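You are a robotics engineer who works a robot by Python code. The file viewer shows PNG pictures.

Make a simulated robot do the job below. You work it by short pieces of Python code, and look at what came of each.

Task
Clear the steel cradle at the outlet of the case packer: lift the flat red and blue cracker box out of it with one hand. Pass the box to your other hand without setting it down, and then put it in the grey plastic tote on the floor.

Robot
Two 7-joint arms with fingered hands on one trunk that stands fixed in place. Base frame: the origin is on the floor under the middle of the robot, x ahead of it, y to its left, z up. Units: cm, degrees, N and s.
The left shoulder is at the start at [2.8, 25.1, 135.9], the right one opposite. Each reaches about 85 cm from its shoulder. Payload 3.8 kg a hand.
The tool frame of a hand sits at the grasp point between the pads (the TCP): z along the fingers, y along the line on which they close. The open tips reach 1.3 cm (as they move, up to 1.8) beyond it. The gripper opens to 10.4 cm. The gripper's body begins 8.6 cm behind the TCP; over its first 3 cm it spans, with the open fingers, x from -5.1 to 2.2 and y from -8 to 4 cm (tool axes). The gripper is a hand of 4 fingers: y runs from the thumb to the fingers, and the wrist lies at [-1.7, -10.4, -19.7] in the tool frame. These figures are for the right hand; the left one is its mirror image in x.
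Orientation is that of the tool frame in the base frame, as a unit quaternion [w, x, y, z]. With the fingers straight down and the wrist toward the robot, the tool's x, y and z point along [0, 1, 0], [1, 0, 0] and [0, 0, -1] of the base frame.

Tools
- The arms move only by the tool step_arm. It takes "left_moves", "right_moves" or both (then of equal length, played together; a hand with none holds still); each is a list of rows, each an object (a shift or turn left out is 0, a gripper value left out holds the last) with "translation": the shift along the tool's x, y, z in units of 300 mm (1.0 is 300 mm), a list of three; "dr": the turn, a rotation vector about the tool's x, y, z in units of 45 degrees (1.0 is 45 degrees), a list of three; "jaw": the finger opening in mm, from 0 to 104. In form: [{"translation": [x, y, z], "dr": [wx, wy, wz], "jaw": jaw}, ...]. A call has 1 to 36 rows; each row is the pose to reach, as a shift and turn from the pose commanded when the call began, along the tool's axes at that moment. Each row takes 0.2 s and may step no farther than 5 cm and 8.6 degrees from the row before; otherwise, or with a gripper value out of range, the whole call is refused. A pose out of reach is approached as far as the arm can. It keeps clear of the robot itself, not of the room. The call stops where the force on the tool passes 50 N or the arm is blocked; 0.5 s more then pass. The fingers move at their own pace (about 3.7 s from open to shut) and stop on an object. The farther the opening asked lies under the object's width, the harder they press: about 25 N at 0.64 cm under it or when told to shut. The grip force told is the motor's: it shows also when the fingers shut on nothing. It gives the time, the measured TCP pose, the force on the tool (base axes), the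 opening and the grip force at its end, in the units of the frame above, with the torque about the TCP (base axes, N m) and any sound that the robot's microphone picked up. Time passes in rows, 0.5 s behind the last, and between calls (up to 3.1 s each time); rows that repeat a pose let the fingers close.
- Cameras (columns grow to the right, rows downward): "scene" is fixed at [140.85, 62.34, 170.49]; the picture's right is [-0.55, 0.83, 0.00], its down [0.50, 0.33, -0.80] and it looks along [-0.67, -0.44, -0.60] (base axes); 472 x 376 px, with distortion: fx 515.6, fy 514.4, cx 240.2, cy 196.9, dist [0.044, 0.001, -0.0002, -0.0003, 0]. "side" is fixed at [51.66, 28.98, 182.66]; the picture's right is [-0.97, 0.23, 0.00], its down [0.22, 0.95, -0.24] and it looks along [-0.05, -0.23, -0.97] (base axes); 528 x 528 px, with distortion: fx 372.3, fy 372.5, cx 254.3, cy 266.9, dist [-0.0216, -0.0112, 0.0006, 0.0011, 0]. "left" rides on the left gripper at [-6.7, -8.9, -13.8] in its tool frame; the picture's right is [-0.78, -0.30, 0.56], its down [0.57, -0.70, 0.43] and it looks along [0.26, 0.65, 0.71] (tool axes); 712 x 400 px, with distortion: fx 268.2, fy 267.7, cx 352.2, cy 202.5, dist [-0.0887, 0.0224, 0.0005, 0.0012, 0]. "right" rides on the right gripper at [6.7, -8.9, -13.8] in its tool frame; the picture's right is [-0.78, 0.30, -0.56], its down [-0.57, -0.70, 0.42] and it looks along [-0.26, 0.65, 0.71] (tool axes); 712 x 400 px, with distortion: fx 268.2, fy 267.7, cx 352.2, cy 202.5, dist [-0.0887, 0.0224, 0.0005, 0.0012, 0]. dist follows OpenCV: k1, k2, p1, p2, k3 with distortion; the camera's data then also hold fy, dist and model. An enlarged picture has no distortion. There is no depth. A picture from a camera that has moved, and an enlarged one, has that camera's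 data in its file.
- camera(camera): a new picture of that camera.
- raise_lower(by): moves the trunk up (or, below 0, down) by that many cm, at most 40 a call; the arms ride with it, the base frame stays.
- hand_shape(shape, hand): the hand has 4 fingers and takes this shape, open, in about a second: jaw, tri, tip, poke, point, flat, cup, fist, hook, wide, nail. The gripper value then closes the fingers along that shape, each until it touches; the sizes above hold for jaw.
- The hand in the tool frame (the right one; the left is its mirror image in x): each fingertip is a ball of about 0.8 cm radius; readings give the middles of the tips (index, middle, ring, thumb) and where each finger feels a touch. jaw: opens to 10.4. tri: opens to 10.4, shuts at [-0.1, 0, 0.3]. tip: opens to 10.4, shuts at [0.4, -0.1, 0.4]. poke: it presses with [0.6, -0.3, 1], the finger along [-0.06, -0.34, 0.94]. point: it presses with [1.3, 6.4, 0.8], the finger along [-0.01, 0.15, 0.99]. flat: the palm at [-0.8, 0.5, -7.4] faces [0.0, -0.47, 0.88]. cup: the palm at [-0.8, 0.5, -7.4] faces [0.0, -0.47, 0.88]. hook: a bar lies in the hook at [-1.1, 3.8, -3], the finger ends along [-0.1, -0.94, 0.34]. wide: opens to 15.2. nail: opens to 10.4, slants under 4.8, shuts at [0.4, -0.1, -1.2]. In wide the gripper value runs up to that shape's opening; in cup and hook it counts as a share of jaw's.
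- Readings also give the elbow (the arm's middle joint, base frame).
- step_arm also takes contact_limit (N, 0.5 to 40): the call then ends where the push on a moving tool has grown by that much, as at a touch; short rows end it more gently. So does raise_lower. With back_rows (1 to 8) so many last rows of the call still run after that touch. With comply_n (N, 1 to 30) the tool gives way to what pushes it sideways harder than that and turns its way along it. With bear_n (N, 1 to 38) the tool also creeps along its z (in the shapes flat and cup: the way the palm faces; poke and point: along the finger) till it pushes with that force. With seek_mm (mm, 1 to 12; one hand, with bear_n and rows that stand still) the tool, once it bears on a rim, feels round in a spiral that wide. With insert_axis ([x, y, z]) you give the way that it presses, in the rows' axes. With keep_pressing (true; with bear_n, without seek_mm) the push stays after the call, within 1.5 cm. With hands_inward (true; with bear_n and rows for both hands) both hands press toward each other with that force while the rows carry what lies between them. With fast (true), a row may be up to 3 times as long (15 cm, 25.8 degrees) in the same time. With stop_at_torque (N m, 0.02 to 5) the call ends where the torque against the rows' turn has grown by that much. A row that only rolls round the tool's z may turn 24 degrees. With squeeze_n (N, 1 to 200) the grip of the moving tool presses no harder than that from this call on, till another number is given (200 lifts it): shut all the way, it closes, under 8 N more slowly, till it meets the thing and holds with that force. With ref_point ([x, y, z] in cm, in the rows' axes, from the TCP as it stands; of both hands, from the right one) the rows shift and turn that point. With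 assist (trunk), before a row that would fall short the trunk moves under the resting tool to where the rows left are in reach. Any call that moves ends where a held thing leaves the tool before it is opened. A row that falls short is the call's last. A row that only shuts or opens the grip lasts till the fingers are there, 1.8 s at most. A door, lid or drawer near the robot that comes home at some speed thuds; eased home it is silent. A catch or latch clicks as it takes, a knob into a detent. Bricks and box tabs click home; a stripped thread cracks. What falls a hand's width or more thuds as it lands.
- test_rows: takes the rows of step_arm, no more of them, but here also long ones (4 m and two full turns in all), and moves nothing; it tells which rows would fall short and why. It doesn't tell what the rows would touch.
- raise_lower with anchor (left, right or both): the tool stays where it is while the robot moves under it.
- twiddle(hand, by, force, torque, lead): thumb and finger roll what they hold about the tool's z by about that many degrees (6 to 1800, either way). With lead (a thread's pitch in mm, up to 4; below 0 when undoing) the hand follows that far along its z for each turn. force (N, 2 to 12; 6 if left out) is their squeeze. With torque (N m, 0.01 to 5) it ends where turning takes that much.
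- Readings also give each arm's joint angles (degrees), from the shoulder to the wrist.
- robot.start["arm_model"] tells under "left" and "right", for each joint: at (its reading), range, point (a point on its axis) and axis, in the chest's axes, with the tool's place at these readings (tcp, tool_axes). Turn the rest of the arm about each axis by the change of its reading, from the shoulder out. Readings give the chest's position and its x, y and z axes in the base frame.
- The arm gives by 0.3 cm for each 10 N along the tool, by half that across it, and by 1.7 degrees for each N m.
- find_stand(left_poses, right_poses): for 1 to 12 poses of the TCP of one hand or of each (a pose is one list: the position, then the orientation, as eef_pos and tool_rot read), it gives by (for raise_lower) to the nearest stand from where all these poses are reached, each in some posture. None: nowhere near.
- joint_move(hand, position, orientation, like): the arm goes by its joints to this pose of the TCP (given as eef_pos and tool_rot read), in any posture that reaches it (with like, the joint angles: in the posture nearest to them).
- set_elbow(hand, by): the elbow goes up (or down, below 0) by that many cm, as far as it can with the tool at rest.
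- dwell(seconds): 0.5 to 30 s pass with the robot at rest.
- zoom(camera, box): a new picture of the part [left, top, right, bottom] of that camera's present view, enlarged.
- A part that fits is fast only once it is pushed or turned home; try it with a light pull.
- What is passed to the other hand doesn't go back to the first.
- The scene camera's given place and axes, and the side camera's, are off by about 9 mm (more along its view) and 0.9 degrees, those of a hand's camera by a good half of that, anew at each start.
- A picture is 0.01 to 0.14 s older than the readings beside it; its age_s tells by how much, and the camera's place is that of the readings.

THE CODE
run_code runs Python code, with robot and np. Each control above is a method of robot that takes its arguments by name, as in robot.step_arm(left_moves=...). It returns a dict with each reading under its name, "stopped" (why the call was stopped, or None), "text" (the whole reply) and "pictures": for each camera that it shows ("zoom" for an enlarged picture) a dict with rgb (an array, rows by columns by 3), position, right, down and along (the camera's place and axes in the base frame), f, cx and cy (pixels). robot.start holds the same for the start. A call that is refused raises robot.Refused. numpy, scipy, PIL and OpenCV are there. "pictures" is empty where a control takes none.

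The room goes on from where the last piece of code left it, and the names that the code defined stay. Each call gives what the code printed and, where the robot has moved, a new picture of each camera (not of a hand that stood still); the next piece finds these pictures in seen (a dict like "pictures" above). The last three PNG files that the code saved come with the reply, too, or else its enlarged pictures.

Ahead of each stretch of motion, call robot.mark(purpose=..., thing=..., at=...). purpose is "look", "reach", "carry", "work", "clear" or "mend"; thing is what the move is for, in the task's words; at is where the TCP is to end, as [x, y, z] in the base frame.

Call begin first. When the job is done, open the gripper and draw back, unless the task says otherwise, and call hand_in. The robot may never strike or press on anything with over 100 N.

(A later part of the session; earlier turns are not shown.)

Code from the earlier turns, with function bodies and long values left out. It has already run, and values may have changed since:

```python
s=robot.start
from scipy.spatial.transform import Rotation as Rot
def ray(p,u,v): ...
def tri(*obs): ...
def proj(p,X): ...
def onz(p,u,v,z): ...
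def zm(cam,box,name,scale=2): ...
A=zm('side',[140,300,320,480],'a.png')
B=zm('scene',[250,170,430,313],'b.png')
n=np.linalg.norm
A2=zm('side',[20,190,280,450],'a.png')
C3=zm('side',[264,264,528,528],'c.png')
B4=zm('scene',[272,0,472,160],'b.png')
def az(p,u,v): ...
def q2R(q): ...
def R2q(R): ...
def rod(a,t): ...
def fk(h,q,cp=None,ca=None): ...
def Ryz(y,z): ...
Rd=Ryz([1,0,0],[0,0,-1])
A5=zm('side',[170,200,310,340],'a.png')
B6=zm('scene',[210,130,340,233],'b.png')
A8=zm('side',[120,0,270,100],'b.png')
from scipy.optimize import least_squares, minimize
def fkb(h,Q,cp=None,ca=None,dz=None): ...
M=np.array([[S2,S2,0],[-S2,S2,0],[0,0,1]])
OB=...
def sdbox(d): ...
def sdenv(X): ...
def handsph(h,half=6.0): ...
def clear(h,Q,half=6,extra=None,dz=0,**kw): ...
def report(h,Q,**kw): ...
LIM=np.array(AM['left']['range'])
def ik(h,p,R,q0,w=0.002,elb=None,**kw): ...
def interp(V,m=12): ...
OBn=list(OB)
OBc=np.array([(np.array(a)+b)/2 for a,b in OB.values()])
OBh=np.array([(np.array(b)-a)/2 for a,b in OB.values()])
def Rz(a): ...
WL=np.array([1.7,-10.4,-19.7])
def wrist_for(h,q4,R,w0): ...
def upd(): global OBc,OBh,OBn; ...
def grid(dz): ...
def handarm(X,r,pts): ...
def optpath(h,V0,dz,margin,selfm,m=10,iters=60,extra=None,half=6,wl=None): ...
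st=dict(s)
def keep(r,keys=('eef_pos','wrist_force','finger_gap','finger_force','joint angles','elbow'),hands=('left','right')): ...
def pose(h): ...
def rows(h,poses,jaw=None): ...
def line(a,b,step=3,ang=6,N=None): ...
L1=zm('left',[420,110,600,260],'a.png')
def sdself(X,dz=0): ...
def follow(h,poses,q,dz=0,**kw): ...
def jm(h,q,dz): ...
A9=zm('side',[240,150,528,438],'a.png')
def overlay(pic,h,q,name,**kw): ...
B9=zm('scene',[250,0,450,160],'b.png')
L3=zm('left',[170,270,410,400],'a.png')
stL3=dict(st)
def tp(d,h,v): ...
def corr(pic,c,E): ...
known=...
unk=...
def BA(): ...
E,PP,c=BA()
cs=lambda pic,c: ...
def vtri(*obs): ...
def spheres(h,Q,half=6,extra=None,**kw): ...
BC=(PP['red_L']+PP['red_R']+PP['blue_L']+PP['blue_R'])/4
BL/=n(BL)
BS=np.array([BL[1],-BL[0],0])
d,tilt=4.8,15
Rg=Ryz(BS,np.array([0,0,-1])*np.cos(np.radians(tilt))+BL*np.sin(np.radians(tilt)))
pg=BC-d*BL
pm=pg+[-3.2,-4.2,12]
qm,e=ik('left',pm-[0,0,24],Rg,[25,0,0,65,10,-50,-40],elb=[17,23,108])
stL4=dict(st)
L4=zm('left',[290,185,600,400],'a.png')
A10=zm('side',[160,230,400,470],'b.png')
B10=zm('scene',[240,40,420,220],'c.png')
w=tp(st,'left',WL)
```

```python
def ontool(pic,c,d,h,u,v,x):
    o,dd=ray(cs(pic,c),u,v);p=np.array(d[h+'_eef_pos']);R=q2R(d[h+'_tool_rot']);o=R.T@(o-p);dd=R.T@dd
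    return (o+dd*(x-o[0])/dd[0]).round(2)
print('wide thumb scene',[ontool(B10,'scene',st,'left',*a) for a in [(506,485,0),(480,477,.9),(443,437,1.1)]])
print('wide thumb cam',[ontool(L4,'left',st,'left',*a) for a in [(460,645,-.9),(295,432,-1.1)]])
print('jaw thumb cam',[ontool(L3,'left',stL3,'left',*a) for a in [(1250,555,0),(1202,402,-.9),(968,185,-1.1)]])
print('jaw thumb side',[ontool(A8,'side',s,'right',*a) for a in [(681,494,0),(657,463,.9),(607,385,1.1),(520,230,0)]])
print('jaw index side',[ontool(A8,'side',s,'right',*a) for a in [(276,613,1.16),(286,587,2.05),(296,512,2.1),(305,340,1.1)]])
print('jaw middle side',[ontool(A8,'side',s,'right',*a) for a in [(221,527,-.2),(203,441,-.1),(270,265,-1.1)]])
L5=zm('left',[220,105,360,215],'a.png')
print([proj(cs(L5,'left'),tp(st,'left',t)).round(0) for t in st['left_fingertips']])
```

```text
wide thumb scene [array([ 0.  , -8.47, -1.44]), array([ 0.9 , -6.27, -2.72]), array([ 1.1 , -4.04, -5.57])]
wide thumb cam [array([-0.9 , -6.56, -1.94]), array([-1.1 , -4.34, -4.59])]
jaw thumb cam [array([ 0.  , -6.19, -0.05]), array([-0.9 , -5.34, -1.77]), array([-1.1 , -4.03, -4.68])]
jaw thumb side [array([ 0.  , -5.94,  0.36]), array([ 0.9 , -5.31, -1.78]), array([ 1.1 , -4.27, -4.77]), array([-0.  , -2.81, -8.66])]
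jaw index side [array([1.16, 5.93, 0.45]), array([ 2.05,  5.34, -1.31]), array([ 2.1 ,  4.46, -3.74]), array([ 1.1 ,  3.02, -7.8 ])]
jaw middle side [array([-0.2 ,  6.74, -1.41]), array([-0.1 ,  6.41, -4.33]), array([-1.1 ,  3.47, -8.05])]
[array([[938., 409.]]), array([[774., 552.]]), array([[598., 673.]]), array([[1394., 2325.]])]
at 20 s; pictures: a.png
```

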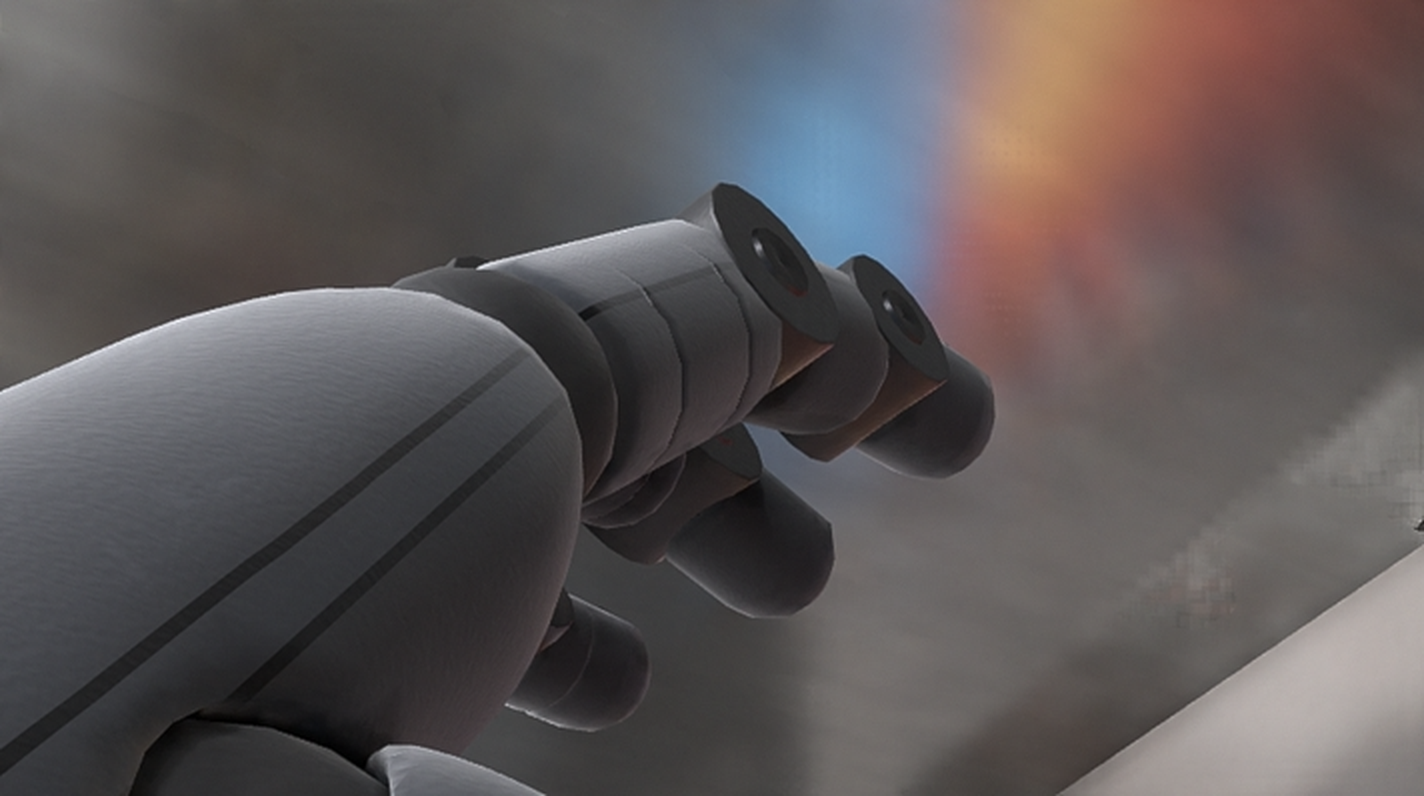

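```python
known+=[(tp(stL4,'left',WL),[('side',A10,530,421),('scene',B10,541,136)]),(tp(stL4,'left',stL4['left_fingertips'][3]),[('scene',B10,506,485)])]
unk['red_L'].append(('left',L4,875,500));unk['red_R'].append(('left',L4,586,61));unk['cr'].append(('left',L4,381,382));unk['stop'].append(('left',L4,1032,591))
unk['stop_flange']=[('side',A5,752,877),('left',L4,1226,555),('left',L3,968,660)]
unk['stop'].append(('left',L3,779,716))
unk['plate_near_L']=[('side',A,973,246),('scene',B,556,99)]
E,PP,c=BA();print(c);print(E.round(2))
for k in ('red_L','red_R','blue_L','blue_R','stop','stop_flange','plate_near_L','plate_far_L','estop','t_far_R','t_far_L','t_near_L','t_near_R'): print(k,PP[k].round(2),(M@PP[k]).round(1))
print('stop bottom',[ (M@onz(cs(B6,'scene'),802,352,z)).round(1) for z in (98,98.5,99)])
print('box bottom',[onz(cs(L4,'left'),940,497,z) for z in (92.4,92.7,93)])
print('hem stud',tri((cs(A9,'side'),760,20),(cs(B9,'scene'),374,-12)),[onz(cs(B9,'scene'),480,70,z) for z in (122,124,126,128)])
def sdself(X,dz=0):
    c=np.minimum(sdbox(np.abs(X-[0,0,40+dz/4])-[6,6,39+dz/4])-4,np.maximum(n(X[...,:2],axis=-1)-6,X[...,2]-140))
    X=X.copy();X[...,2]-=dz
    d2=sdbox(np.abs(X[...,:2]-[1,0])-[3,7.5])-11.5
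    a=sdbox(np.stack([d2+2,np.abs(X[...,2]-122)-19],-1))-2
    b=n(X-[4,0,163],axis=-1)-14
    return np.stack([a,b,c],-1)
for d_ in (stL3,stL4): print(clear('left',np.array(d_['left_joint angles']),dz=24)[1][0,:9,0].round(1))
BC=(PP['red_L']+PP['red_R']+PP['blue_L']+PP['blue_R'])/4;ztop=BC[2];BC[2]=94.55
BL=PP['blue_L']+PP['blue_R']-PP['red_L']-PP['red_R'];BL[2]=0;BL/=n(BL);BS=np.array([BL[1],-BL[0],0]);print(BC,ztop,BL)
U=M[0];Vv=M[1]
SM=np.r_[2,2.5,4,5,np.full(21,6.)]
def ik2(h,p,R,q0,dz,w=0.004,**kw):
    q0=np.array(q0,float)
    def f(q):
        X,r_,a,b,pts=spheres(h,q,dz=dz,**kw)
        return np.concatenate([a[0]-p,30*Rot.from_matrix(b[0]@R.T).as_rotvec(),w*(q-q0),0.1*np.maximum(SM-(sdself(X,dz).min(-1)[0]-r_),0)])
    r=least_squares(f,np.clip(q0,LIM[:,0]+1.1,LIM[:,1]-1.1),bounds=(LIM[:,0]+1,LIM[:,1]-1))
    return r.x,n(r.fun[:6])
def sim(h,poses,q,dz,show=3,**kw):
    Q=[]
    for i,(p,R) in enumerate(poses):
        q,e=ik2(h,np.array(p),R,q,dz);Q.append(q)
        if i%show==show-1 or i==len(poses)-1: print('  ',q.round(0),round(e,1),fkb(h,q,dz=dz)[2][0,[3,5]].round(0).tolist(),report(h,q,dz=dz,**kw))
    return np.array(Q)
Rdrag=Rz(45)@Rd;p1=BC+3*U;p1[2]=97.6;p2=p1-15*U
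print('lower');q=sim('left',[pose('left')],st['left_joint angles'],11)[-1]
print('to start');q=sim('left',line(pose('left'),(p1,Rdrag),N=9),q,11,half=2.3)[-1]
print('drag');qd=sim('left',line((p1,Rdrag),(p2,Rdrag),N=6),q,11,half=2.3,show=2)[-1]
BC2=BC-15*U
for azp in (-30,-10):
  for dz_ in (18,22):
    Rp=Ryz([0,0,-1],Rz(azp)@[1,0,0]);pp=BC2-7.4*BL-2.6*BS
    print('pinch',azp,dz_,pp.round(1))
    q=sim('left',[(pp-7*Rp[:,2],Rp),(pp,Rp)],[0,10,-20,50,0,0,100],dz_,show=1,half=4.5)[-1]
    q=sim('left',line((pp,Rp),(pp-20*U+[0,0,.8],Rp),N=6),q,dz_,half=2.7)[-1]
```

```text
18.65198657661997
[[-0.14  1.2  -1.52 -0.37 -0.55  0.75]
 [-0.21 -0.17  0.07 -0.03 -0.03  0.12]
 [ 0.28 -0.56  0.24  0.47  0.22  0.02]
 [ 0.39  0.    0.05 -0.41 -0.09 -0.09]]
red_L [51.22 23.39 96.42] [ 52.8 -19.7  96.4]
red_R [62.36 17.16 96.36] [ 56.2 -32.   96.4]
blue_L [63.93 45.85 96.41] [ 77.6 -12.8  96.4]
blue_R [75.07 39.55 96.43] [ 81.  -25.1  96.4]
stop [ 47.67  22.09 101.44] [ 49.3 -18.1 101.4]
stop_flange [46.47 20.81 98.54] [ 47.6 -18.1  98.5]
plate_near_L [39.12 28.24 92.45] [47.6 -7.7 92.5]
plate_far_L [63.75 52.85 92.38] [82.4 -7.7 92.4]
estop [ 15.28  35.71 114.8 ] [ 36.1  14.4 114.8]
t_far_R [ 60.09 -63.16  17.28] [ -2.2 -87.1  17.3]
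t_far_L [ 62.34 -35.29  17.32] [ 19.1 -69.   17.3]
t_near_L [ 24.26 -32.34  17.05] [ -5.7 -40.   17.1]
t_near_R [ 22.05 -59.85  17.46] [-26.7 -57.9  17.5]
stop bottom [array([ 48.6, -17.7,  98. ]), array([ 49.3, -18. ,  98.5]), array([ 50. , -18.3,  99. ])]
box bottom [array([51.28, 23.51, 92.4 ]), array([51.21, 23.45, 92.7 ]), array([51.14, 23.39, 93.  ])]
hem stud (array([ 14.67,   5.43, 130.01]), [0.08, 0.08]) [array([  1.18,   6.66, 122.  ]), array([  7.02,   9.  , 124.  ]), array([ 12.85,  11.34, 126.  ]), array([ 18.69,  13.68, 128.  ])]
[ 2.5  3.7  5.7  7.3  7.7  8.3 10.6 13.5 16.8]
[ 0.8  1.6  3.6  5.6 10.7 15.4 20.8 25.8 30.7]
[63.14634254 31.48609321 94.55      ] 96.4053530479694 [0.49319979 0.86991607 0.        ]
lower
   [ 24.   6.  -6.  86.  12. -70. -29.] 0.0 [[18.0, 28.0, 119.0], [47.0, 25.0, 126.0]] ({'post': (6.9, 0, 6), 'ctrl': (3.2, 0, 3), 'estop': (0.8, 0, 3), 'guide': (4.6, 0, 9), 'stop': (6.6, 0, 20)}, 'self', array([ 1.8, 25.8, 15.5]))
to start
   [ 27.   6.  -7.  75.  -1. -62.  -1.] 0.0 [[19.0, 28.0, 120.0], [49.0, 26.0, 123.0]] ({'post': (6.3, 0, 6), 'ctrl': (2.5, 0, 3), 'estop': (1.3, 0, 3), 'guide': (5.0, 0, 8)}, 'self', array([ 1.9, 25.7, 15.7]))
   [ 34.   5.  -6.  59. -14. -58.  27.] 0.0 [[22.0, 27.0, 122.0], [52.0, 26.0, 120.0]] ({'post': (6.4, 0, 5), 'ctrl': (2.6, 0, 3), 'estop': (4.3, 0, 3), 'guide': (5.6, 0, 8), 'plate': (6.5, 0, 22)}, 'self', array([ 1.9, 25. , 15.8]))
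   [ 53.   3.  -6.  18. -27. -48.  62.] 0.0 [[30.0, 26.0, 130.0], [57.0, 27.0, 117.0]] ({'post': (6.0, 0, 5), 'ctrl': (4.4, 0, 2), 'guide': (6.8, 0, 8), 'plate': (3.6, 0, 24)}, 'self', array([ 2.5, 22.9, 16.5]))
drag
   [ 37.   3. -11.  48. -22. -63.  60.] 0.0 [[24.0, 26.0, 123.0], [53.0, 24.0, 117.0]] ({'ctrl': (3.8, 0, 3), 'estop': (6.5, 0, 3), 'guide': (6.8, 0, 8), 'plate': (3.6, 0, 22)}, 'self', array([ 1.8, 24.5, 15.7]))
   [ 30.   6. -21.  62. -18. -72.  66.] 0.0 [[21.0, 27.0, 121.0], [50.0, 20.0, 117.0]] ({'ctrl': (2.6, 0, 3), 'estop': (2.8, 0, 3), 'guide': (6.8, 0, 8), 'stop': (5.6, 0, 19), 'plate': (3.6, 0, 22)}, 'self', array([ 1.8, 25.3, 15.7]))
   [ 26.   8. -29.  72. -16. -79.  72.] 0.0 [[18.0, 28.0, 119.0], [46.0, 17.0, 117.0]] ({'ctrl': (2.7, 0, 3), 'estop': (0.8, 0, 3), 'guide': (7.0, 0, 8), 'stop': (0.6, 0, 19), 'plate': (3.6, 0, 22)}, 'self', array([ 1.9, 25.8, 15.7]))
pinch -30 18 [46.6 15.7 94.6]
   [-12.  11. -11.  74.  72. -20. 106.] 0.0 [[-2.0, 31.0, 122.0], [23.0, 28.0, 105.0]] ({'post': (6.0, 0, 16), 'ctrl': (3.2, 0, 8), 'estop': (1.8, 0, 6), 'mount': (5.2, 0, 16), 'valve': (3.3, 0, 16), 'stop': (4.4, 0, 20), 'plate': (3.3, 0, 22)}, 'self', array([ 2.4, 27.4, 15.4]))
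   [ -1.   8. -16.  64.  65. -17. 114.] 0.0 [[5.0, 29.0, 122.0], [29.0, 24.0, 105.0]] ({'post': (6.0, 0, 16), 'ctrl': (5.2, 0, 6), 'estop': (2.5, 0, 5), 'valve': (6.8, 0, 8), 'strut': (1.9, 0, 24), 'stop': (1.9, 0, 20), 'plate': (1.5, 0, 22)}, 'self', array([ 1.8, 27. , 14.9]))
   [ -9.   9. -29.  75.  12.  -9. 171.] 0.0 [[-0.0, 29.0, 122.0], [22.0, 17.0, 105.0]] ({'strut': (4.9, 0, 22)}, 'self', array([ 1.7, 27.1, 14.8]))
   [-20.  -2. -25.  78.  -3.  -8. 171.] 0.3 [[-7.0, 23.0, 123.0], [15.0, 10.0, 106.0]] ({}, 'self', array([-0.9, 25.8,  6.4]))
pinch -30 22 [46.6 15.7 94.6]
   [ -7.   7.  -8.  59.  93. -21.  79.] 0.0 [[1.0, 29.0, 126.0], [23.0, 28.0, 105.0]] ({'post': (6.0, 0, 16), 'ctrl': (3.2, 0, 8), 'estop': (1.9, 0, 6), 'mount': (5.2, 0, 16), 'valve': (3.3, 0, 16), 'stop': (4.4, 0, 20), 'plate': (3.3, 0, 22)}, 'self', array([ 1.7, 27. , 14.8]))
   [  6.   8. -22.  47. 109. -13.  73.] 0.0 [[8.0, 28.0, 126.0], [29.0, 24.0, 105.0]] ({'post': (6.0, 0, 16), 'ctrl': (5.0, 0, 6), 'estop': (2.1, 0, 5), 'valve': (6.8, 0, 8), 'strut': (1.9, 0, 24), 'stop': (1.9, 0, 20), 'plate': (1.5, 0, 22)}, 'self', array([ 1.6, 26.8, 14.9]))
   [ -2.  10. -37.  61. 100.   3.  90.] 0.1 [[3.0, 29.0, 126.0], [22.0, 17.0, 105.0]] ({'estop': (6.8, 0, 5), 'strut': (4.9, 0, 22)}, 'self', array([ 1.7, 27. , 14.8]))
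   [  6.  14. -76.  65. 113.  31. 103.] 0.0 [[6.0, 30.0, 126.0], [15.0, 10.0, 106.0]] ({'estop': (6.4, 0, 4)}, 'self', array([ 2.2, 27.2,  7.7]))
pinch -10 18 [46.6 15.7 94.6]
   [-16.  -2.  -8.  76.   4.  -8. 171.] 0.3 [[-4.0, 23.0, 122.0], [20.0, 19.0, 105.0]] ({'valve': (5.9, 0, 16), 'strut': (7.0, 0, 24), 'stop': (6.0, 0, 20), 'plate': (5.5, 0, 22)}, 'self', array([-0.5, 26. , 12.1]))
   [ -4.  -5.  -7.  66.   3.  -9. 171.] 0.3 [[3.0, 22.0, 122.0], [27.0, 18.0, 105.0]] ({'strut': (1.0, 0, 24), 'stop': (1.7, 0, 20), 'plate': (1.4, 0, 22)}, 'self', array([-1.7, 25.8, 11.4]))
   [-16. -16.  -4.  72. -10.  -5. 171.] 0.5 [[-3.0, 16.0, 123.0], [20.0, 11.0, 105.0]] ({'strut': (5.3, 0, 22)}, 'self', array([-7.6, 24.4,  4.4]))
   [ 11.  11. -87.  72. 131.  59. 103.] 0.1 [[8.0, 28.0, 122.0], [13.0, 3.0, 106.0]] ({'estop': (5.7, 0, 3)}, 'self', array([ 1.5, 26.7,  3.3]))
pinch -10 22 [46.6 15.7 94.6]
   [ -7.   9. -31.  62.  96.  14. 101.] 0.0 [[1.0, 29.0, 126.0], [20.0, 19.0, 105.0]] ({'valve': (6.2, 0, 16), 'strut': (6.9, 0, 24), 'stop': (6.1, 0, 20), 'plate': (5.6, 0, 22)}, 'self', array([ 1.7, 27. , 14.8]))
   [  9.  10. -46.  49. 105.  19. 108.] 0.0 [[9.0, 28.0, 126.0], [27.0, 17.0, 105.0]] ({'estop': (3.6, 0, 4), 'strut': (0.8, 0, 24), 'stop': (1.9, 0, 20), 'plate': (1.6, 0, 22)}, 'self', array([ 1.6, 26.7, 15. ]))
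   [ 11.  12. -74.  57. 122.  40. 110.] 0.0 [[9.0, 29.0, 126.0], [20.0, 10.0, 105.0]] ({'estop': (4.9, 0, 4), 'strut': (5.3, 0, 22)}, 'self', array([ 1.7, 26.8, 12.5]))
   [  22.    4. -110.   57.  142.   63.  122.] 0.2 [[13.0, 24.0, 127.0], [13.0, 3.0, 106.0]] ({}, 'self', array([ 0.3, 25.7,  3.4]))
at 20 s; pictures: none, as the robot has not moved
```

```python
OB['estop']=([35.4,12.6,113],[41,16.2,116.6]);upd()
_sd0=lambda X: sdbox(np.abs((X@M.T)[...,None,:]-OBc)-OBh)
def sdenv(X):
    d=_sd0(X);d[...,OBn.index('estop')]-=0.5;return d
def Rhand(azd,pitch): return Rz(azd)@Rot.from_euler('y',-pitch,degrees=True).as_matrix()@Rd
for azd in (15,25):
    Ra,Rb=Rhand(azd,15),Rhand(azd,0);p1=BC+2.2*U-0.4*Vv;p1[2]=97.6;p2=p1-14.4*U
    print(azd,Ra[:,2].round(2),M@p1,M@p2)
    print('to start');q=sim('left',line(pose('left'),(p1+[0,0,8.6],Ra),N=6),st['left_joint angles'],24,half=3)[-1]
    print('drag');qd=sim('left',[(p1,Ra)]+line((p1,Ra),(p2,Rb),N=4),q,16,half=1.2,show=1)[-1]
```

```text
15 [ 0.25  0.07 -0.97] [ 69.11523704 -22.78717699  97.6       ] [ 54.71523704 -22.78717699  97.6       ]
to start
   [ 27.   6.  -4.  53.   5. -33.  -9.] 0.0 [[19.0, 28.0, 133.0], [48.0, 28.0, 124.0]] ({'post': (4.9, 0, 6), 'ctrl': (2.9, 0, 3), 'guide': (6.7, 0, 9)}, 'self', array([ 1.9, 25.6, 15.7]))
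   [ 35.   3.   9.  35. -20. -19.  21.] 0.0 [[23.0, 27.0, 135.0], [50.0, 30.0, 122.0]] ({'post': (4.1, 0, 6), 'ctrl': (4.5, 0, 3)}, 'self', array([ 1.9, 24.8, 15.8]))
drag
   [ 37.   3.  10.  31. -23. -17.  23.] 0.0 [[24.0, 27.0, 128.0], [50.0, 30.0, 114.0]] ({'post': (4.1, 0, 6), 'blk': (5.3, 0, 7), 'ctrl': (3.1, 0, 3), 'plate': (3.5, 0, 20)}, 'self', array([ 2. , 24.7, 15.9]))
   [ 29.   3.   0.  46. -16. -29.  25.] 0.0 [[20.0, 27.0, 125.0], [48.0, 28.0, 115.0]] ({'post': (5.4, 0, 6), 'blk': (6.8, 0, 7), 'ctrl': (3.3, 0, 3), 'estop': (6.7, 0, 3), 'stop': (6.7, 0, 16), 'plate': (3.6, 0, 20)}, 'self', array([ 1.6, 25.2, 15.4]))
   [ 25.   5.  -8.  55. -13. -39.  31.] 0.0 [[18.0, 27.0, 124.0], [47.0, 26.0, 116.0]] ({'post': (6.6, 0, 6), 'ctrl': (3.4, 0, 3), 'estop': (4.7, 0, 3), 'plate': (3.6, 0, 20)}, 'self', array([ 1.7, 25.7, 15.4]))
   [ 22.   7. -15.  63. -10. -47.  35.] 0.0 [[17.0, 28.0, 123.0], [46.0, 24.0, 117.0]] ({'ctrl': (3.1, 0, 4), 'estop': (3.6, 0, 3), 'stop': (4.3, 0, 18), 'plate': (3.7, 0, 24)}, 'self', array([ 1.8, 26. , 15.5]))
   [ 20.   8. -20.  68.  -8. -54.  38.] 0.0 [[16.0, 28.0, 123.0], [44.0, 21.0, 117.0]] ({'ctrl': (3.2, 0, 4), 'estop': (2.9, 0, 3), 'stop': (1.3, 0, 19), 'plate': (3.6, 0, 24)}, 'self', array([ 1.8, 26.2, 15.5]))
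25 [ 0.23  0.11 -0.97] [ 69.11523704 -22.78717699  97.6       ] [ 54.71523704 -22.78717699  97.6       ]
to start
   [ 27.   5.  -6.  53.  -4. -33.   4.] 0.0 [[19.0, 28.0, 132.0], [48.0, 27.0, 124.0]] ({'post': (5.7, 0, 6), 'ctrl': (3.2, 0, 3), 'guide': (6.0, 0, 8)}, 'self', array([ 1.8, 25.6, 15.6]))
   [ 37.   3.  -2.  32. -40. -26.  56.] 0.0 [[24.0, 27.0, 136.0], [51.0, 28.0, 122.0]] ({'post': (5.7, 0, 6), 'ctrl': (5.2, 0, 3), 'guide': (5.4, 0, 8)}, 'self', array([ 1.9, 24.6, 15.8]))
drag
   [ 39.   3.  -3.  27. -44. -24.  61.] 0.0 [[25.0, 27.0, 129.0], [51.0, 28.0, 114.0]] ({'post': (5.7, 0, 6), 'ctrl': (3.6, 0, 3), 'plate': (3.5, 0, 20)}, 'self', array([ 2. , 24.5, 15.9]))
   [ 31.   4.  -9.  44. -29. -35.  52.] 0.0 [[21.0, 27.0, 126.0], [49.0, 26.0, 115.0]] ({'post': (6.7, 0, 6), 'ctrl': (3.1, 0, 3), 'stop': (6.7, 0, 16), 'plate': (3.6, 0, 20)}, 'self', array([ 1.7, 25.1, 15.6]))
   [ 27.   6. -16.  53. -21. -45.  51.] 0.0 [[19.0, 28.0, 124.0], [47.0, 24.0, 116.0]] ({'ctrl': (3.0, 0, 3), 'estop': (5.3, 0, 3), 'stop': (7.0, 0, 18), 'plate': (3.6, 0, 20)}, 'self', array([ 1.8, 25.6, 15.5]))
   [ 24.   7. -20.  61. -17. -52.  52.] 0.0 [[18.0, 28.0, 124.0], [46.0, 22.0, 117.0]] ({'ctrl': (3.2, 0, 3), 'estop': (4.1, 0, 3), 'stop': (4.1, 0, 18), 'plate': (3.7, 0, 24)}, 'self', array([ 1.8, 25.9, 15.6]))
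   [ 22.   8. -25.  67. -13. -59.  53.] 0.0 [[17.0, 28.0, 123.0], [45.0, 20.0, 117.0]] ({'ctrl': (3.6, 0, 3), 'estop': (3.3, 0, 3), 'stop': (1.0, 0, 19), 'plate': (3.6, 0, 24)}, 'self', array([ 1.9, 26. , 15.6]))
at 20 s; pictures: none, as the robot has not moved
```

```python
azd=22
Ra,Rb=Rhand(azd,14),Rhand(azd,0);p1=BC+2.2*U-0.3*Vv;p1[2]=97.6;p2=p1-14.4*U
robot.mark(purpose='reach',thing='flat red and blue cracker box',at=p1.round(1).tolist())
r=keep(robot.hand_shape(shape='jaw',hand='left'),hands=())
r=keep(robot.step_arm(left_moves=rows('left',line(pose('left'),(p1+[0,0,8.9],Ra),N=11),jaw=8)),hands=('left',))
print(report('left',np.array(st['left_joint angles']),dz=16,half=1.2))
if not r['stopped'] and st['left_elbow'][1]<28.3:
    r=keep(robot.raise_lower(by=-8),keys=('eef_pos','wrist_force','finger_gap','fingertips','joint angles','elbow'),hands=('left',))
```

```text
t 21.2 stopped: None chest [0.41, -0.02, 159.8] [1.0, 0.0, -0.0021] [-74.9, 0.7]
t 24.5 stopped: None chest [0.44, 0.0, 159.81] [1.0, 0.0, -0.0024] [-74.9, 0.7]
  left {'eef_pos': [64.83, 33.06, 106.48], 'wrist_force': [-0.2, -0.1, -0.7], 'finger_gap': 0.78, 'finger_force': 0.1, 'joint angles': [35.4, -1.6, 17.4, 37.7, -36.6, -23.4, 30.8], 'elbow': [22.99, 25.25, 135.46]}
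({'post': (6.0, 0, 6), 'ctrl': (5.1, 0, 3), 'plate': (4.7, 0, 20)}, 'self', array([ 1.2, 24.4, 15.1]))
t 26.1 stopped: None chest [0.47, -0.11, 151.89] [1.0, 0.0, -0.0045] [-66.9, 8.7]
  left {'eef_pos': [64.82, 33.03, 98.67], 'wrist_force': [-1.0, 0.3, -0.2], 'finger_gap': 0.78, 'fingertips': [[-0.8, 1.07, 0.45], [1.07, 1.13, 0.47], [2.99, 1.17, -0.03], [0.02, -1.34, 0.3]], 'joint angles': [35.0, -1.6, 16.5, 38.7, -36.0, -24.0, 30.7], 'elbow': [22.54, 25.11, 127.15]}
at 26 s; pictures: scene, right, left, side
```

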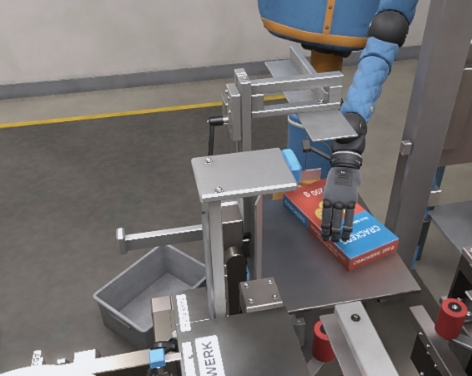

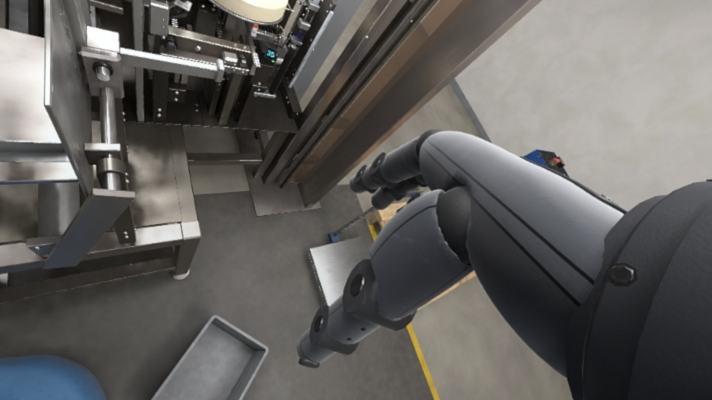

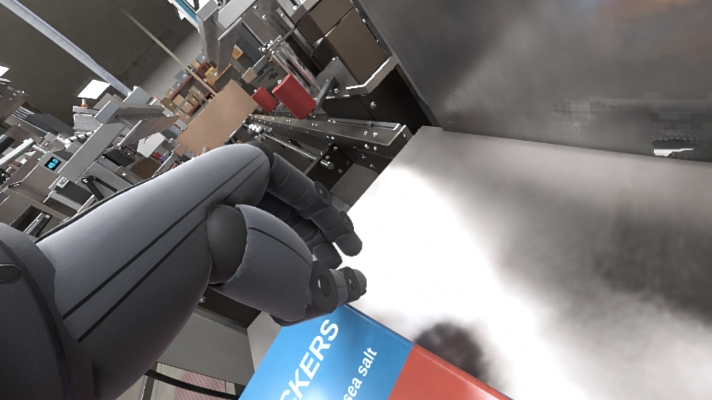

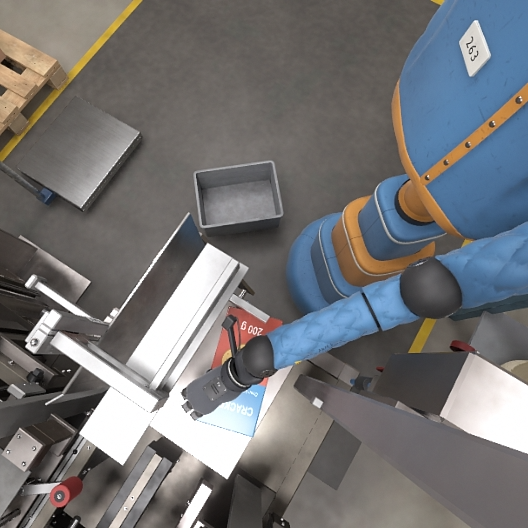

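```python
print(r['text'])
A11=zm('side',[150,280,330,460],'a.png')
B11=zm('scene',[260,150,440,293],'b.png')
L6=zm('left',[200,230,520,400],'c.png')
```

```text
t: 26.1
left_eef_pos: [64.82, 33.03, 98.67]
left_tool_rot: [0.067, 0.555, 0.823, 0.102]
left_wrist_force: [-1.0, 0.3, -0.2]
left_wrist_torque: [-0.03, -0.03, 0.03]
left_finger_gap: 0.78
left_finger_force: 0.1
left_shape: jaw
left_fingertips: [[-0.8, 1.07, 0.45], [1.07, 1.13, 0.47], [2.99, 1.17, -0.03], [0.02, -1.34, 0.3]]
left_joint angles: [35.0, -1.6, 16.5, 38.7, -36.0, -24.0, 30.7]
left_elbow: [22.54, 25.11, 127.15]
right_eef_pos: [52.1, -29.54, 138.23]
right_tool_rot: [-0.001, 0.707, 0.708, -0.001]
right_wrist_force: [-0.2, -0.9, -0.1]
right_wrist_torque: [-0.02, -0.02, 0.03]
right_finger_gap: 10.35
right_finger_force: 0.1
right_shape: jaw
right_fingertips: [[1.16, 5.94, 0.29], [-1.11, 5.97, 0.37], [-3.45, 5.99, 0.01], [-0.02, -5.97, 0.11]]
right_joint angles: [73.5, 57.5, -57.7, 111.1, -119.9, 85.2, -133.2]
right_elbow: [21.27, -50.74, 147.68]
trunk travel left (down, up): [-66.9, 8.7]
chest position: [0.47, -0.11, 151.89]
chest axes: [[1.0, 0.0, -0.0045], [0.0, 1.0, 0.0006], [0.0045, -0.0006, 1.0]]
at 26 s; pictures: a.png, b.png, c.png
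```

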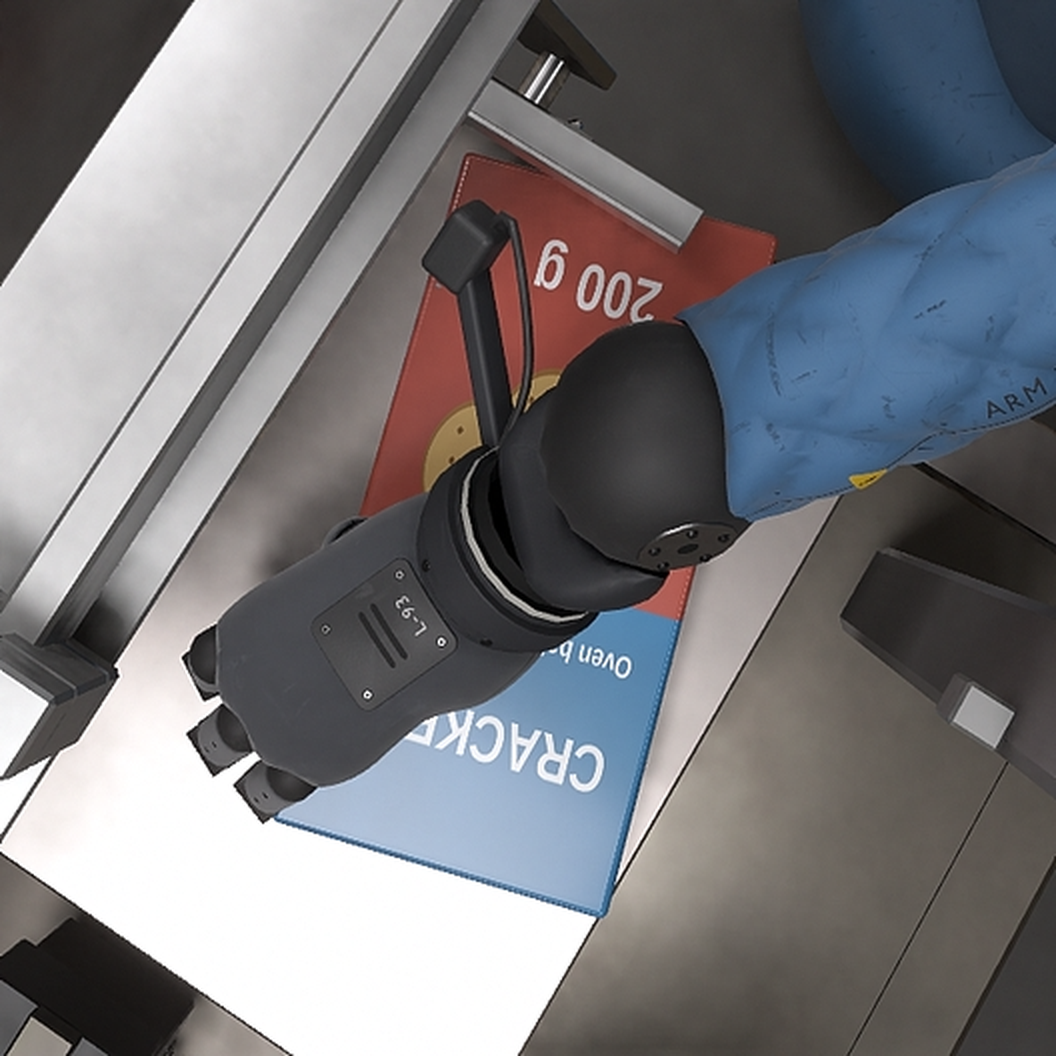

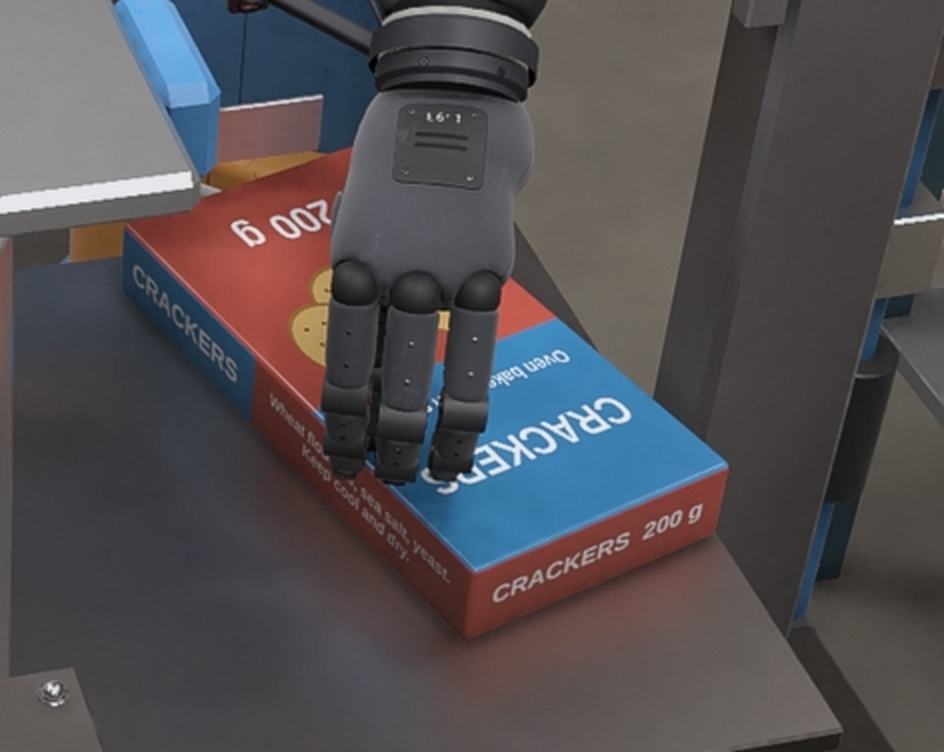

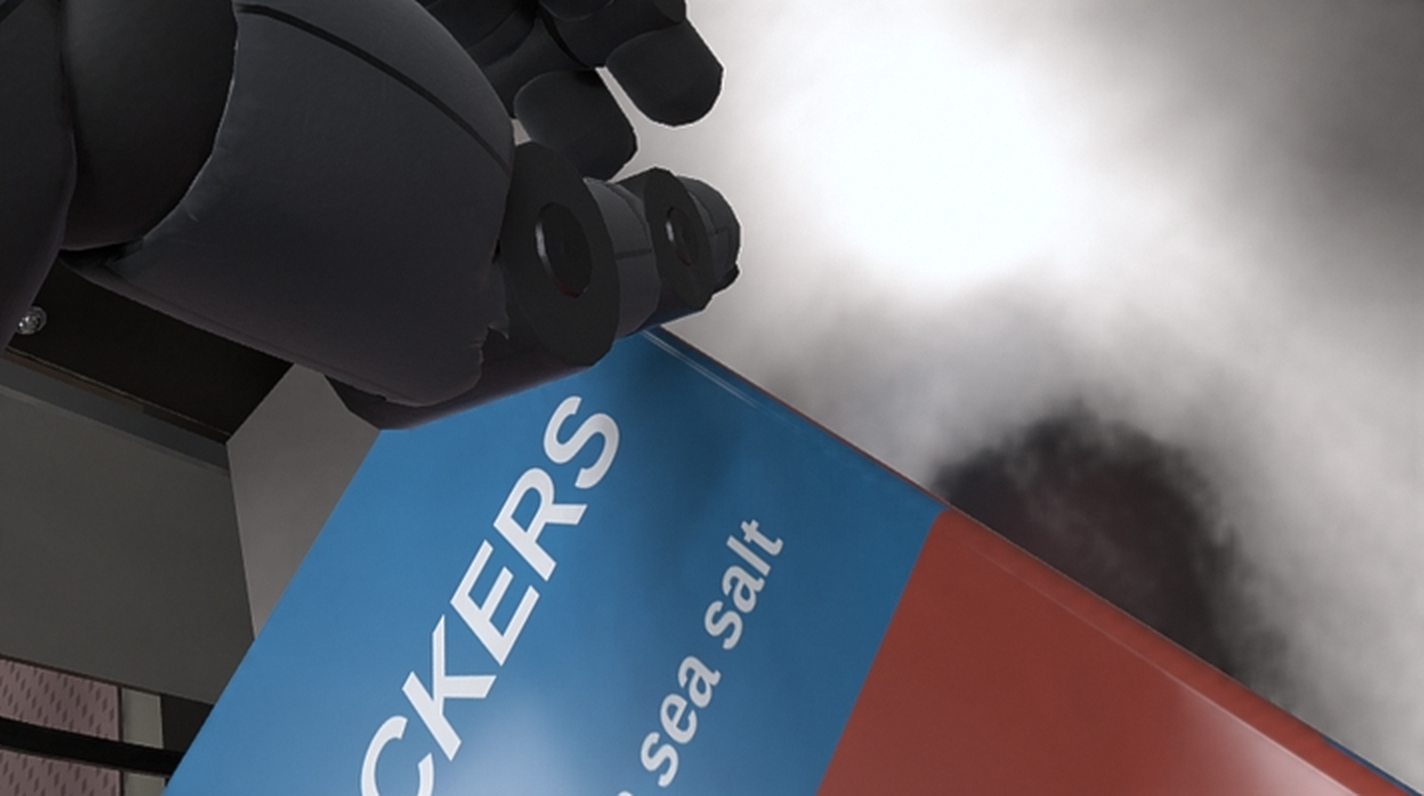

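```python
zt=96.41
C={'red_L':onz(cs(A11,'side'),779,234,zt),'red_R':onz(cs(A11,'side'),465,151,zt),'blue_L':onz(cs(A11,'side'),605,918,zt),'blue_R':onz(cs(B11,'scene'),473,568,zt)}
print(onz(cs(B11,'scene'),728,466,zt),onz(cs(B11,'scene'),124,226,zt),onz(cs(L6,'left'),946,505,zt))
for k,v in C.items(): print(k,v,(M@v).round(1),(v-PP[k]).round(2))
def boxfrom(C):
    c=sum(C.values())/4;c[2]=94.5
    L=C['blue_L']+C['blue_R']-C['red_L']-C['red_R'];L[2]=0;L/=n(L)
    return c,L,np.array([L[1],-L[0],0])
BC,BL,BS=boxfrom(C);print(BC,M@BC,np.degrees(np.arctan2(BL[1],BL[0])))
print('thumb',[ontool(L6,'left',st,'left',*a) for a in [(682,237,-.9),(565,248,-1.1)]])
```

```text
[56.15 44.92 96.41] [55.09 16.19 96.41] [60.62 29.13 96.41]
red_L [43.63 22.15 96.41] [ 46.5 -15.2  96.4] [-7.59 -1.24 -0.01]
red_R [55.03 16.07 96.41] [ 50.3 -27.5  96.4] [-7.33 -1.09  0.05]
blue_L [56.06 44.98 96.41] [71.4 -7.8 96.4] [-7.87 -0.87  0.  ]
blue_R [67.16 38.69 96.41] [ 74.8 -20.1  96.4] [-7.91 -0.86 -0.02]
[55.47   30.4725 94.5   ] [ 60.77052454 -17.67590176  94.5       ] 61.61436388541446
thumb [array([-0.9 , -1.99, -1.22]), array([-1.1 , -2.97, -4.28])]
at 26 s; pictures: none, as the robot has not moved
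```

```python
Rb=Rhand(30,0)
p1=M.T@np.array([63.6,-16.9,98.1]);dv=M.T@np.array([-8.9,-3.8,0])
robot.mark(purpose='reach',thing='flat red and blue cracker box',at=p1.round(1).tolist())
pa=line(pose('left'),(p1+[0,0,.6],Rb),N=4)+[(p1,Rb)]
r=keep(robot.step_arm(left_moves=rows('left',pa)),hands=('left',))
print(report('left',np.array(st['left_joint angles']),dz=16,half=1.2))
a=pose('left');pa=[(p1,Rb)]*4+line((p1,Rb),(p1+dv,Rb),N=10)
Q=follow('left',pa,st['left_joint angles'],16);print(Q[-1].round(0),fkb('left',Q[-1],dz=16)[2][0,3],report('left',Q,dz=16,half=1.2))
now=robot.camera(camera='scene')['pictures']['scene']['rgb'].astype(float)
blue=lambda im:(im[200:290,300:430,2]-im[200:290,300:430,0]>70)
print(np.nonzero(blue(now))[1].max(),np.nonzero(blue(seen['scene']['rgb'].astype(float)))[1].max())
```

```text
t 28.4 stopped: None chest [0.45, -0.11, 151.87] [1.0, 0.0, -0.0044] [-66.9, 8.7]
  left {'eef_pos': [57.05, 33.05, 98.06], 'wrist_force': [-0.4, -0.3, 0.4], 'finger_gap': 0.78, 'finger_force': 0.0, 'joint angles': [23.2, 3.2, 3.2, 61.7, -17.3, -52.1, 32.9], 'elbow': [17.46, 27.17, 123.74]}
({'post': (4.8, 0, 7), 'blk': (6.1, 0, 9), 'ctrl': (3.5, 0, 4), 'estop': (4.6, 0, 3), 'plate': (4.4, 0, 24)}, 'self', array([ 1.4, 25.7, 15.2]))
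[ 16.  -5.  -1.  71. -27. -57.  40.] [ 13.85133521  21.87512461 121.85357622] ({'post': (4.9, 0, 7), 'blk': (6.2, 0, 9), 'ctrl': (3.5, 0, 4), 'estop': (4.8, 0, 3), 'stop': (0.9, 13, 19), 'plate': (4.1, 4, 24)}, 'self', array([-0.6, 25.1, 13.1]))
98 96
at 28 s; pictures: scene, left, side
```

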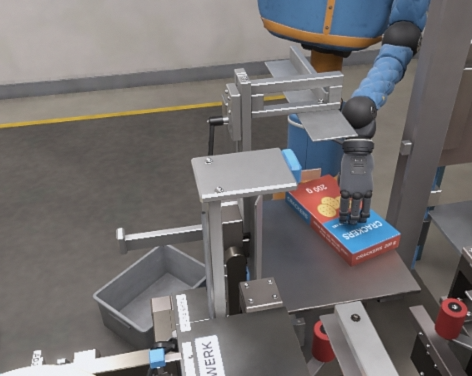

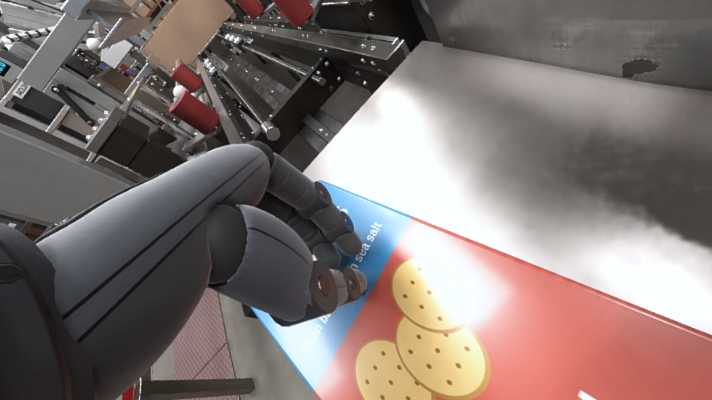

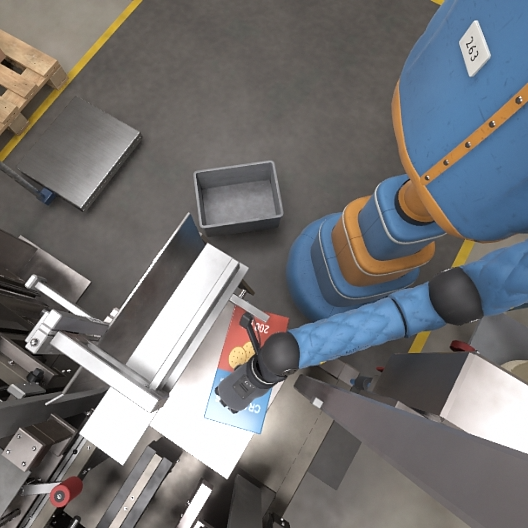

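```python
print({k:v for k,v in r.items() if k.startswith('left')})
A12=zm('side',[160,280,340,460],'a.png')
B12=zm('scene',[260,150,440,293],'b.png')
print(onz(cs(seen['left'],'left'),412,217,zt))
```

```text
{'left_eef_pos': [57.05, 33.05, 98.06], 'left_tool_rot': [0.0, 0.502, 0.865, -0.001], 'left_wrist_force': [-0.4, -0.3, 0.4], 'left_wrist_torque': [0.01, 0.02, -0.03], 'left_finger_gap': 0.78, 'left_finger_force': 0.0, 'left_shape': 'jaw', 'left_fingertips': [[-0.8, 1.07, 0.45], [1.07, 1.13, 0.47], [2.99, 1.17, -0.03], [0.02, -1.34, 0.3]], 'left_joint angles': [23.2, 3.2, 3.2, 61.7, -17.3, -52.1, 32.9], 'left_elbow': [17.46, 27.17, 123.74], "left joints allow a turn about the tool's z of": [80.0, -50.0]}
[60.7  29.24 96.41]
at 28 s; pictures: a.png, b.png
```

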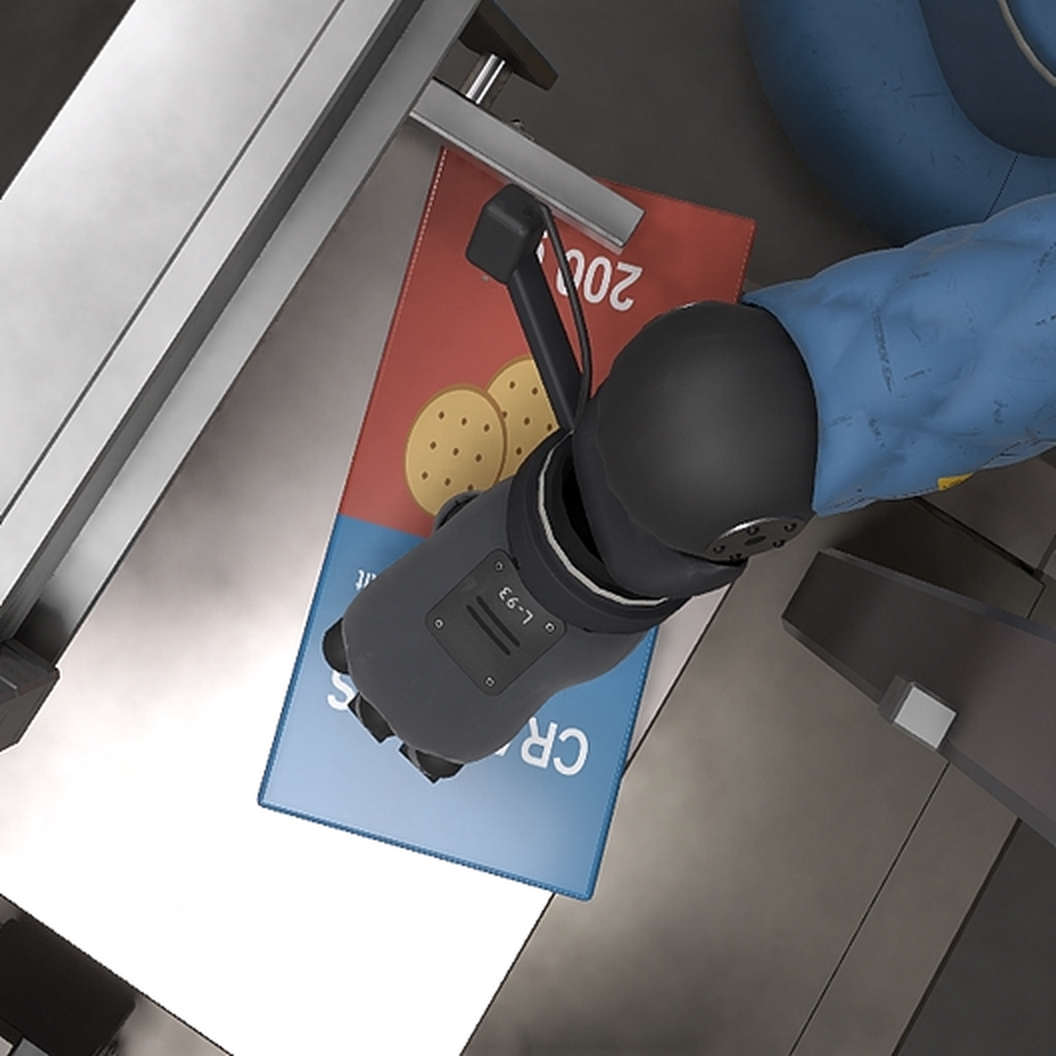

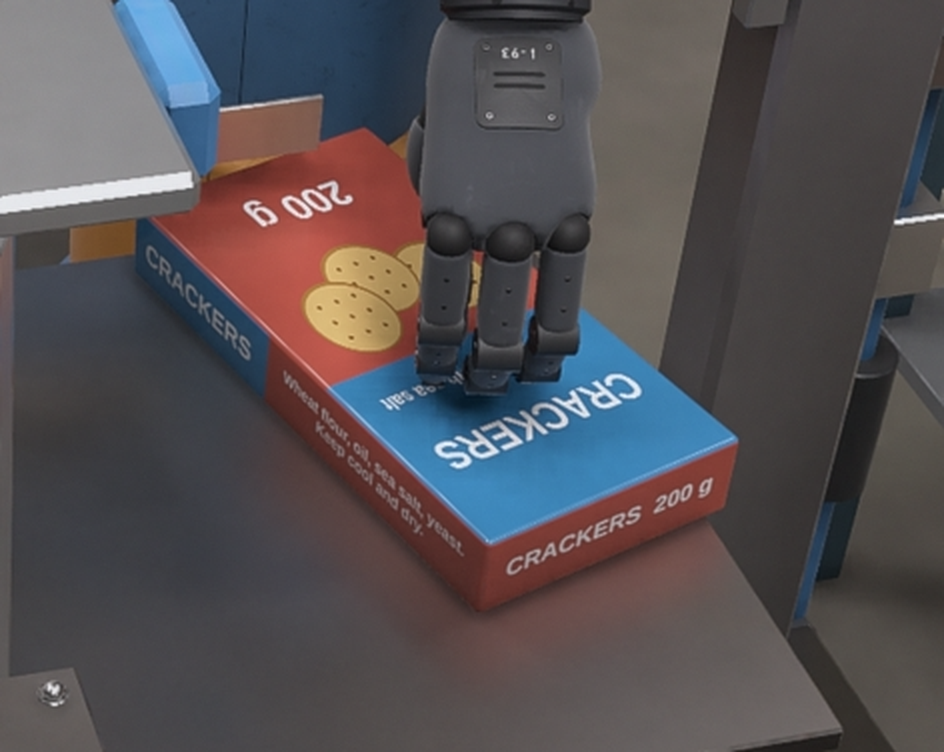

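```python
Cn={'red_L':onz(cs(A12,'side'),758,219,zt),'blue_L':onz(cs(A12,'side'),589,901,zt),'blue_R':onz(cs(A12,'side'),256,805,zt)}
Cn['red_R']=Cn['red_L']+Cn['blue_R']-Cn['blue_L']
print(onz(cs(B12,'scene'),363,127,zt),onz(cs(B12,'scene'),739,440,zt),onz(cs(B12,'scene'),487,543,zt),onz(cs(B12,'scene'),331,386,zt))
for k,v in Cn.items(): print(k,v,(M@v).round(1),(v-C[k]).round(2))
C=Cn;BC,BL,BS=boxfrom(C);print(BC,M@BC,np.degrees(np.arctan2(BL[1],BL[0])))
```

```text
[42.14 21.9  96.41] [54.38 44.75 96.41] [65.57 38.57 96.41] [60.23 29.15 96.41]
red_L [42.03 21.91 96.41] [ 45.2 -14.2  96.4] [-1.6  -0.24  0.  ]
blue_L [54.39 44.76 96.41] [70.1 -6.8 96.4] [-1.67 -0.22  0.  ]
blue_R [65.7  38.69 96.41] [ 73.8 -19.1  96.4] [-1.46  0.    0.  ]
red_R [53.34 15.84 96.41] [ 48.9 -26.5  96.4] [-1.69 -0.23  0.  ]
[53.865 30.3   94.5  ] [ 59.51364224 -16.6629713   94.5       ] 61.59020059516394
at 28 s; pictures: none, as the robot has not moved
```

```python
dv=M.T@np.array([-7.9,-3.6,0])
a=pose('left');pa=[a]*5+line(a,(a[0]+dv,a[1]),N=9)
robot.mark(purpose='work',thing='flat red and blue cracker box',at=(a[0]+dv-[0,0,.5]).round(1).tolist())
r=keep(robot.step_arm(left_moves=rows('left',pa),bear_n=7),hands=('left',))
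print(r['text'])
A13=zm('side',[170,250,350,430],'a.png')
B13=zm('scene',[240,130,420,273],'b.png')
```

```text
t 31.6 stopped: None chest [0.2, -0.1, 151.88] [1.0, 0.0, -0.0037] [-66.9, 8.7]
  left {'eef_pos': [54.16, 24.96, 97.78], 'wrist_force': [1.1, 2.8, 8.8], 'finger_gap': 0.91, 'finger_force': 0.0, 'joint angles': [17.3, -4.6, 0.0, 69.4, -26.8, -55.6, 39.2], 'elbow': [14.76, 22.6, 122.04]}
t: 31.6
left_eef_pos: [54.16, 24.96, 97.78]
left_tool_rot: [0.003, 0.501, 0.865, 0.003]
left_wrist_force: [1.1, 2.8, 8.8]
left_wrist_torque: [-0.04, 0.07, 0.0]
left_finger_gap: 0.91
left_finger_force: 0.0
left_shape: jaw
left_fingertips: [[-0.79, 1.13, 0.44], [1.07, 1.13, 0.47], [2.99, 1.17, -0.03], [0.04, -1.18, 0.2]]
left_touch: [-, -, -, [-0.33, -1.64, 1.28]]
left_joint angles: [17.3, -4.6, 0.0, 69.4, -26.8, -55.6, 39.2]
left_elbow: [14.76, 22.6, 122.04]
right_eef_pos: [51.9, -29.53, 138.0]
right_tool_rot: [-0.001, 0.707, 0.708, -0.001]
right_wrist_force: [0.0, -0.9, -0.3]
right_wrist_torque: [0.01, 0.02, -0.01]
right_finger_gap: 10.35
right_finger_force: 0.0
right_shape: jaw
right_fingertips: [[1.16, 5.94, 0.29], [-1.11, 5.97, 0.37], [-3.45, 5.99, 0.01], [-0.02, -5.97, 0.11]]
right_joint angles: [73.4, 57.4, -57.7, 110.9, -120.0, 85.1, -133.2]
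right_elbow: [21.12, -50.69, 147.97]
left joints allow a turn about the tool's z of: [100.0, -10.0]
trunk travel left (down, up): [-66.9, 8.7]
chest position: [0.2, -0.1, 151.88]
chest axes: [[1.0, 0.0, -0.0037], [0.0, 1.0, 0.0009], [0.0037, -0.0009, 1.0]]
at 32 s; pictures: scene, left, side, a.png, b.png
```

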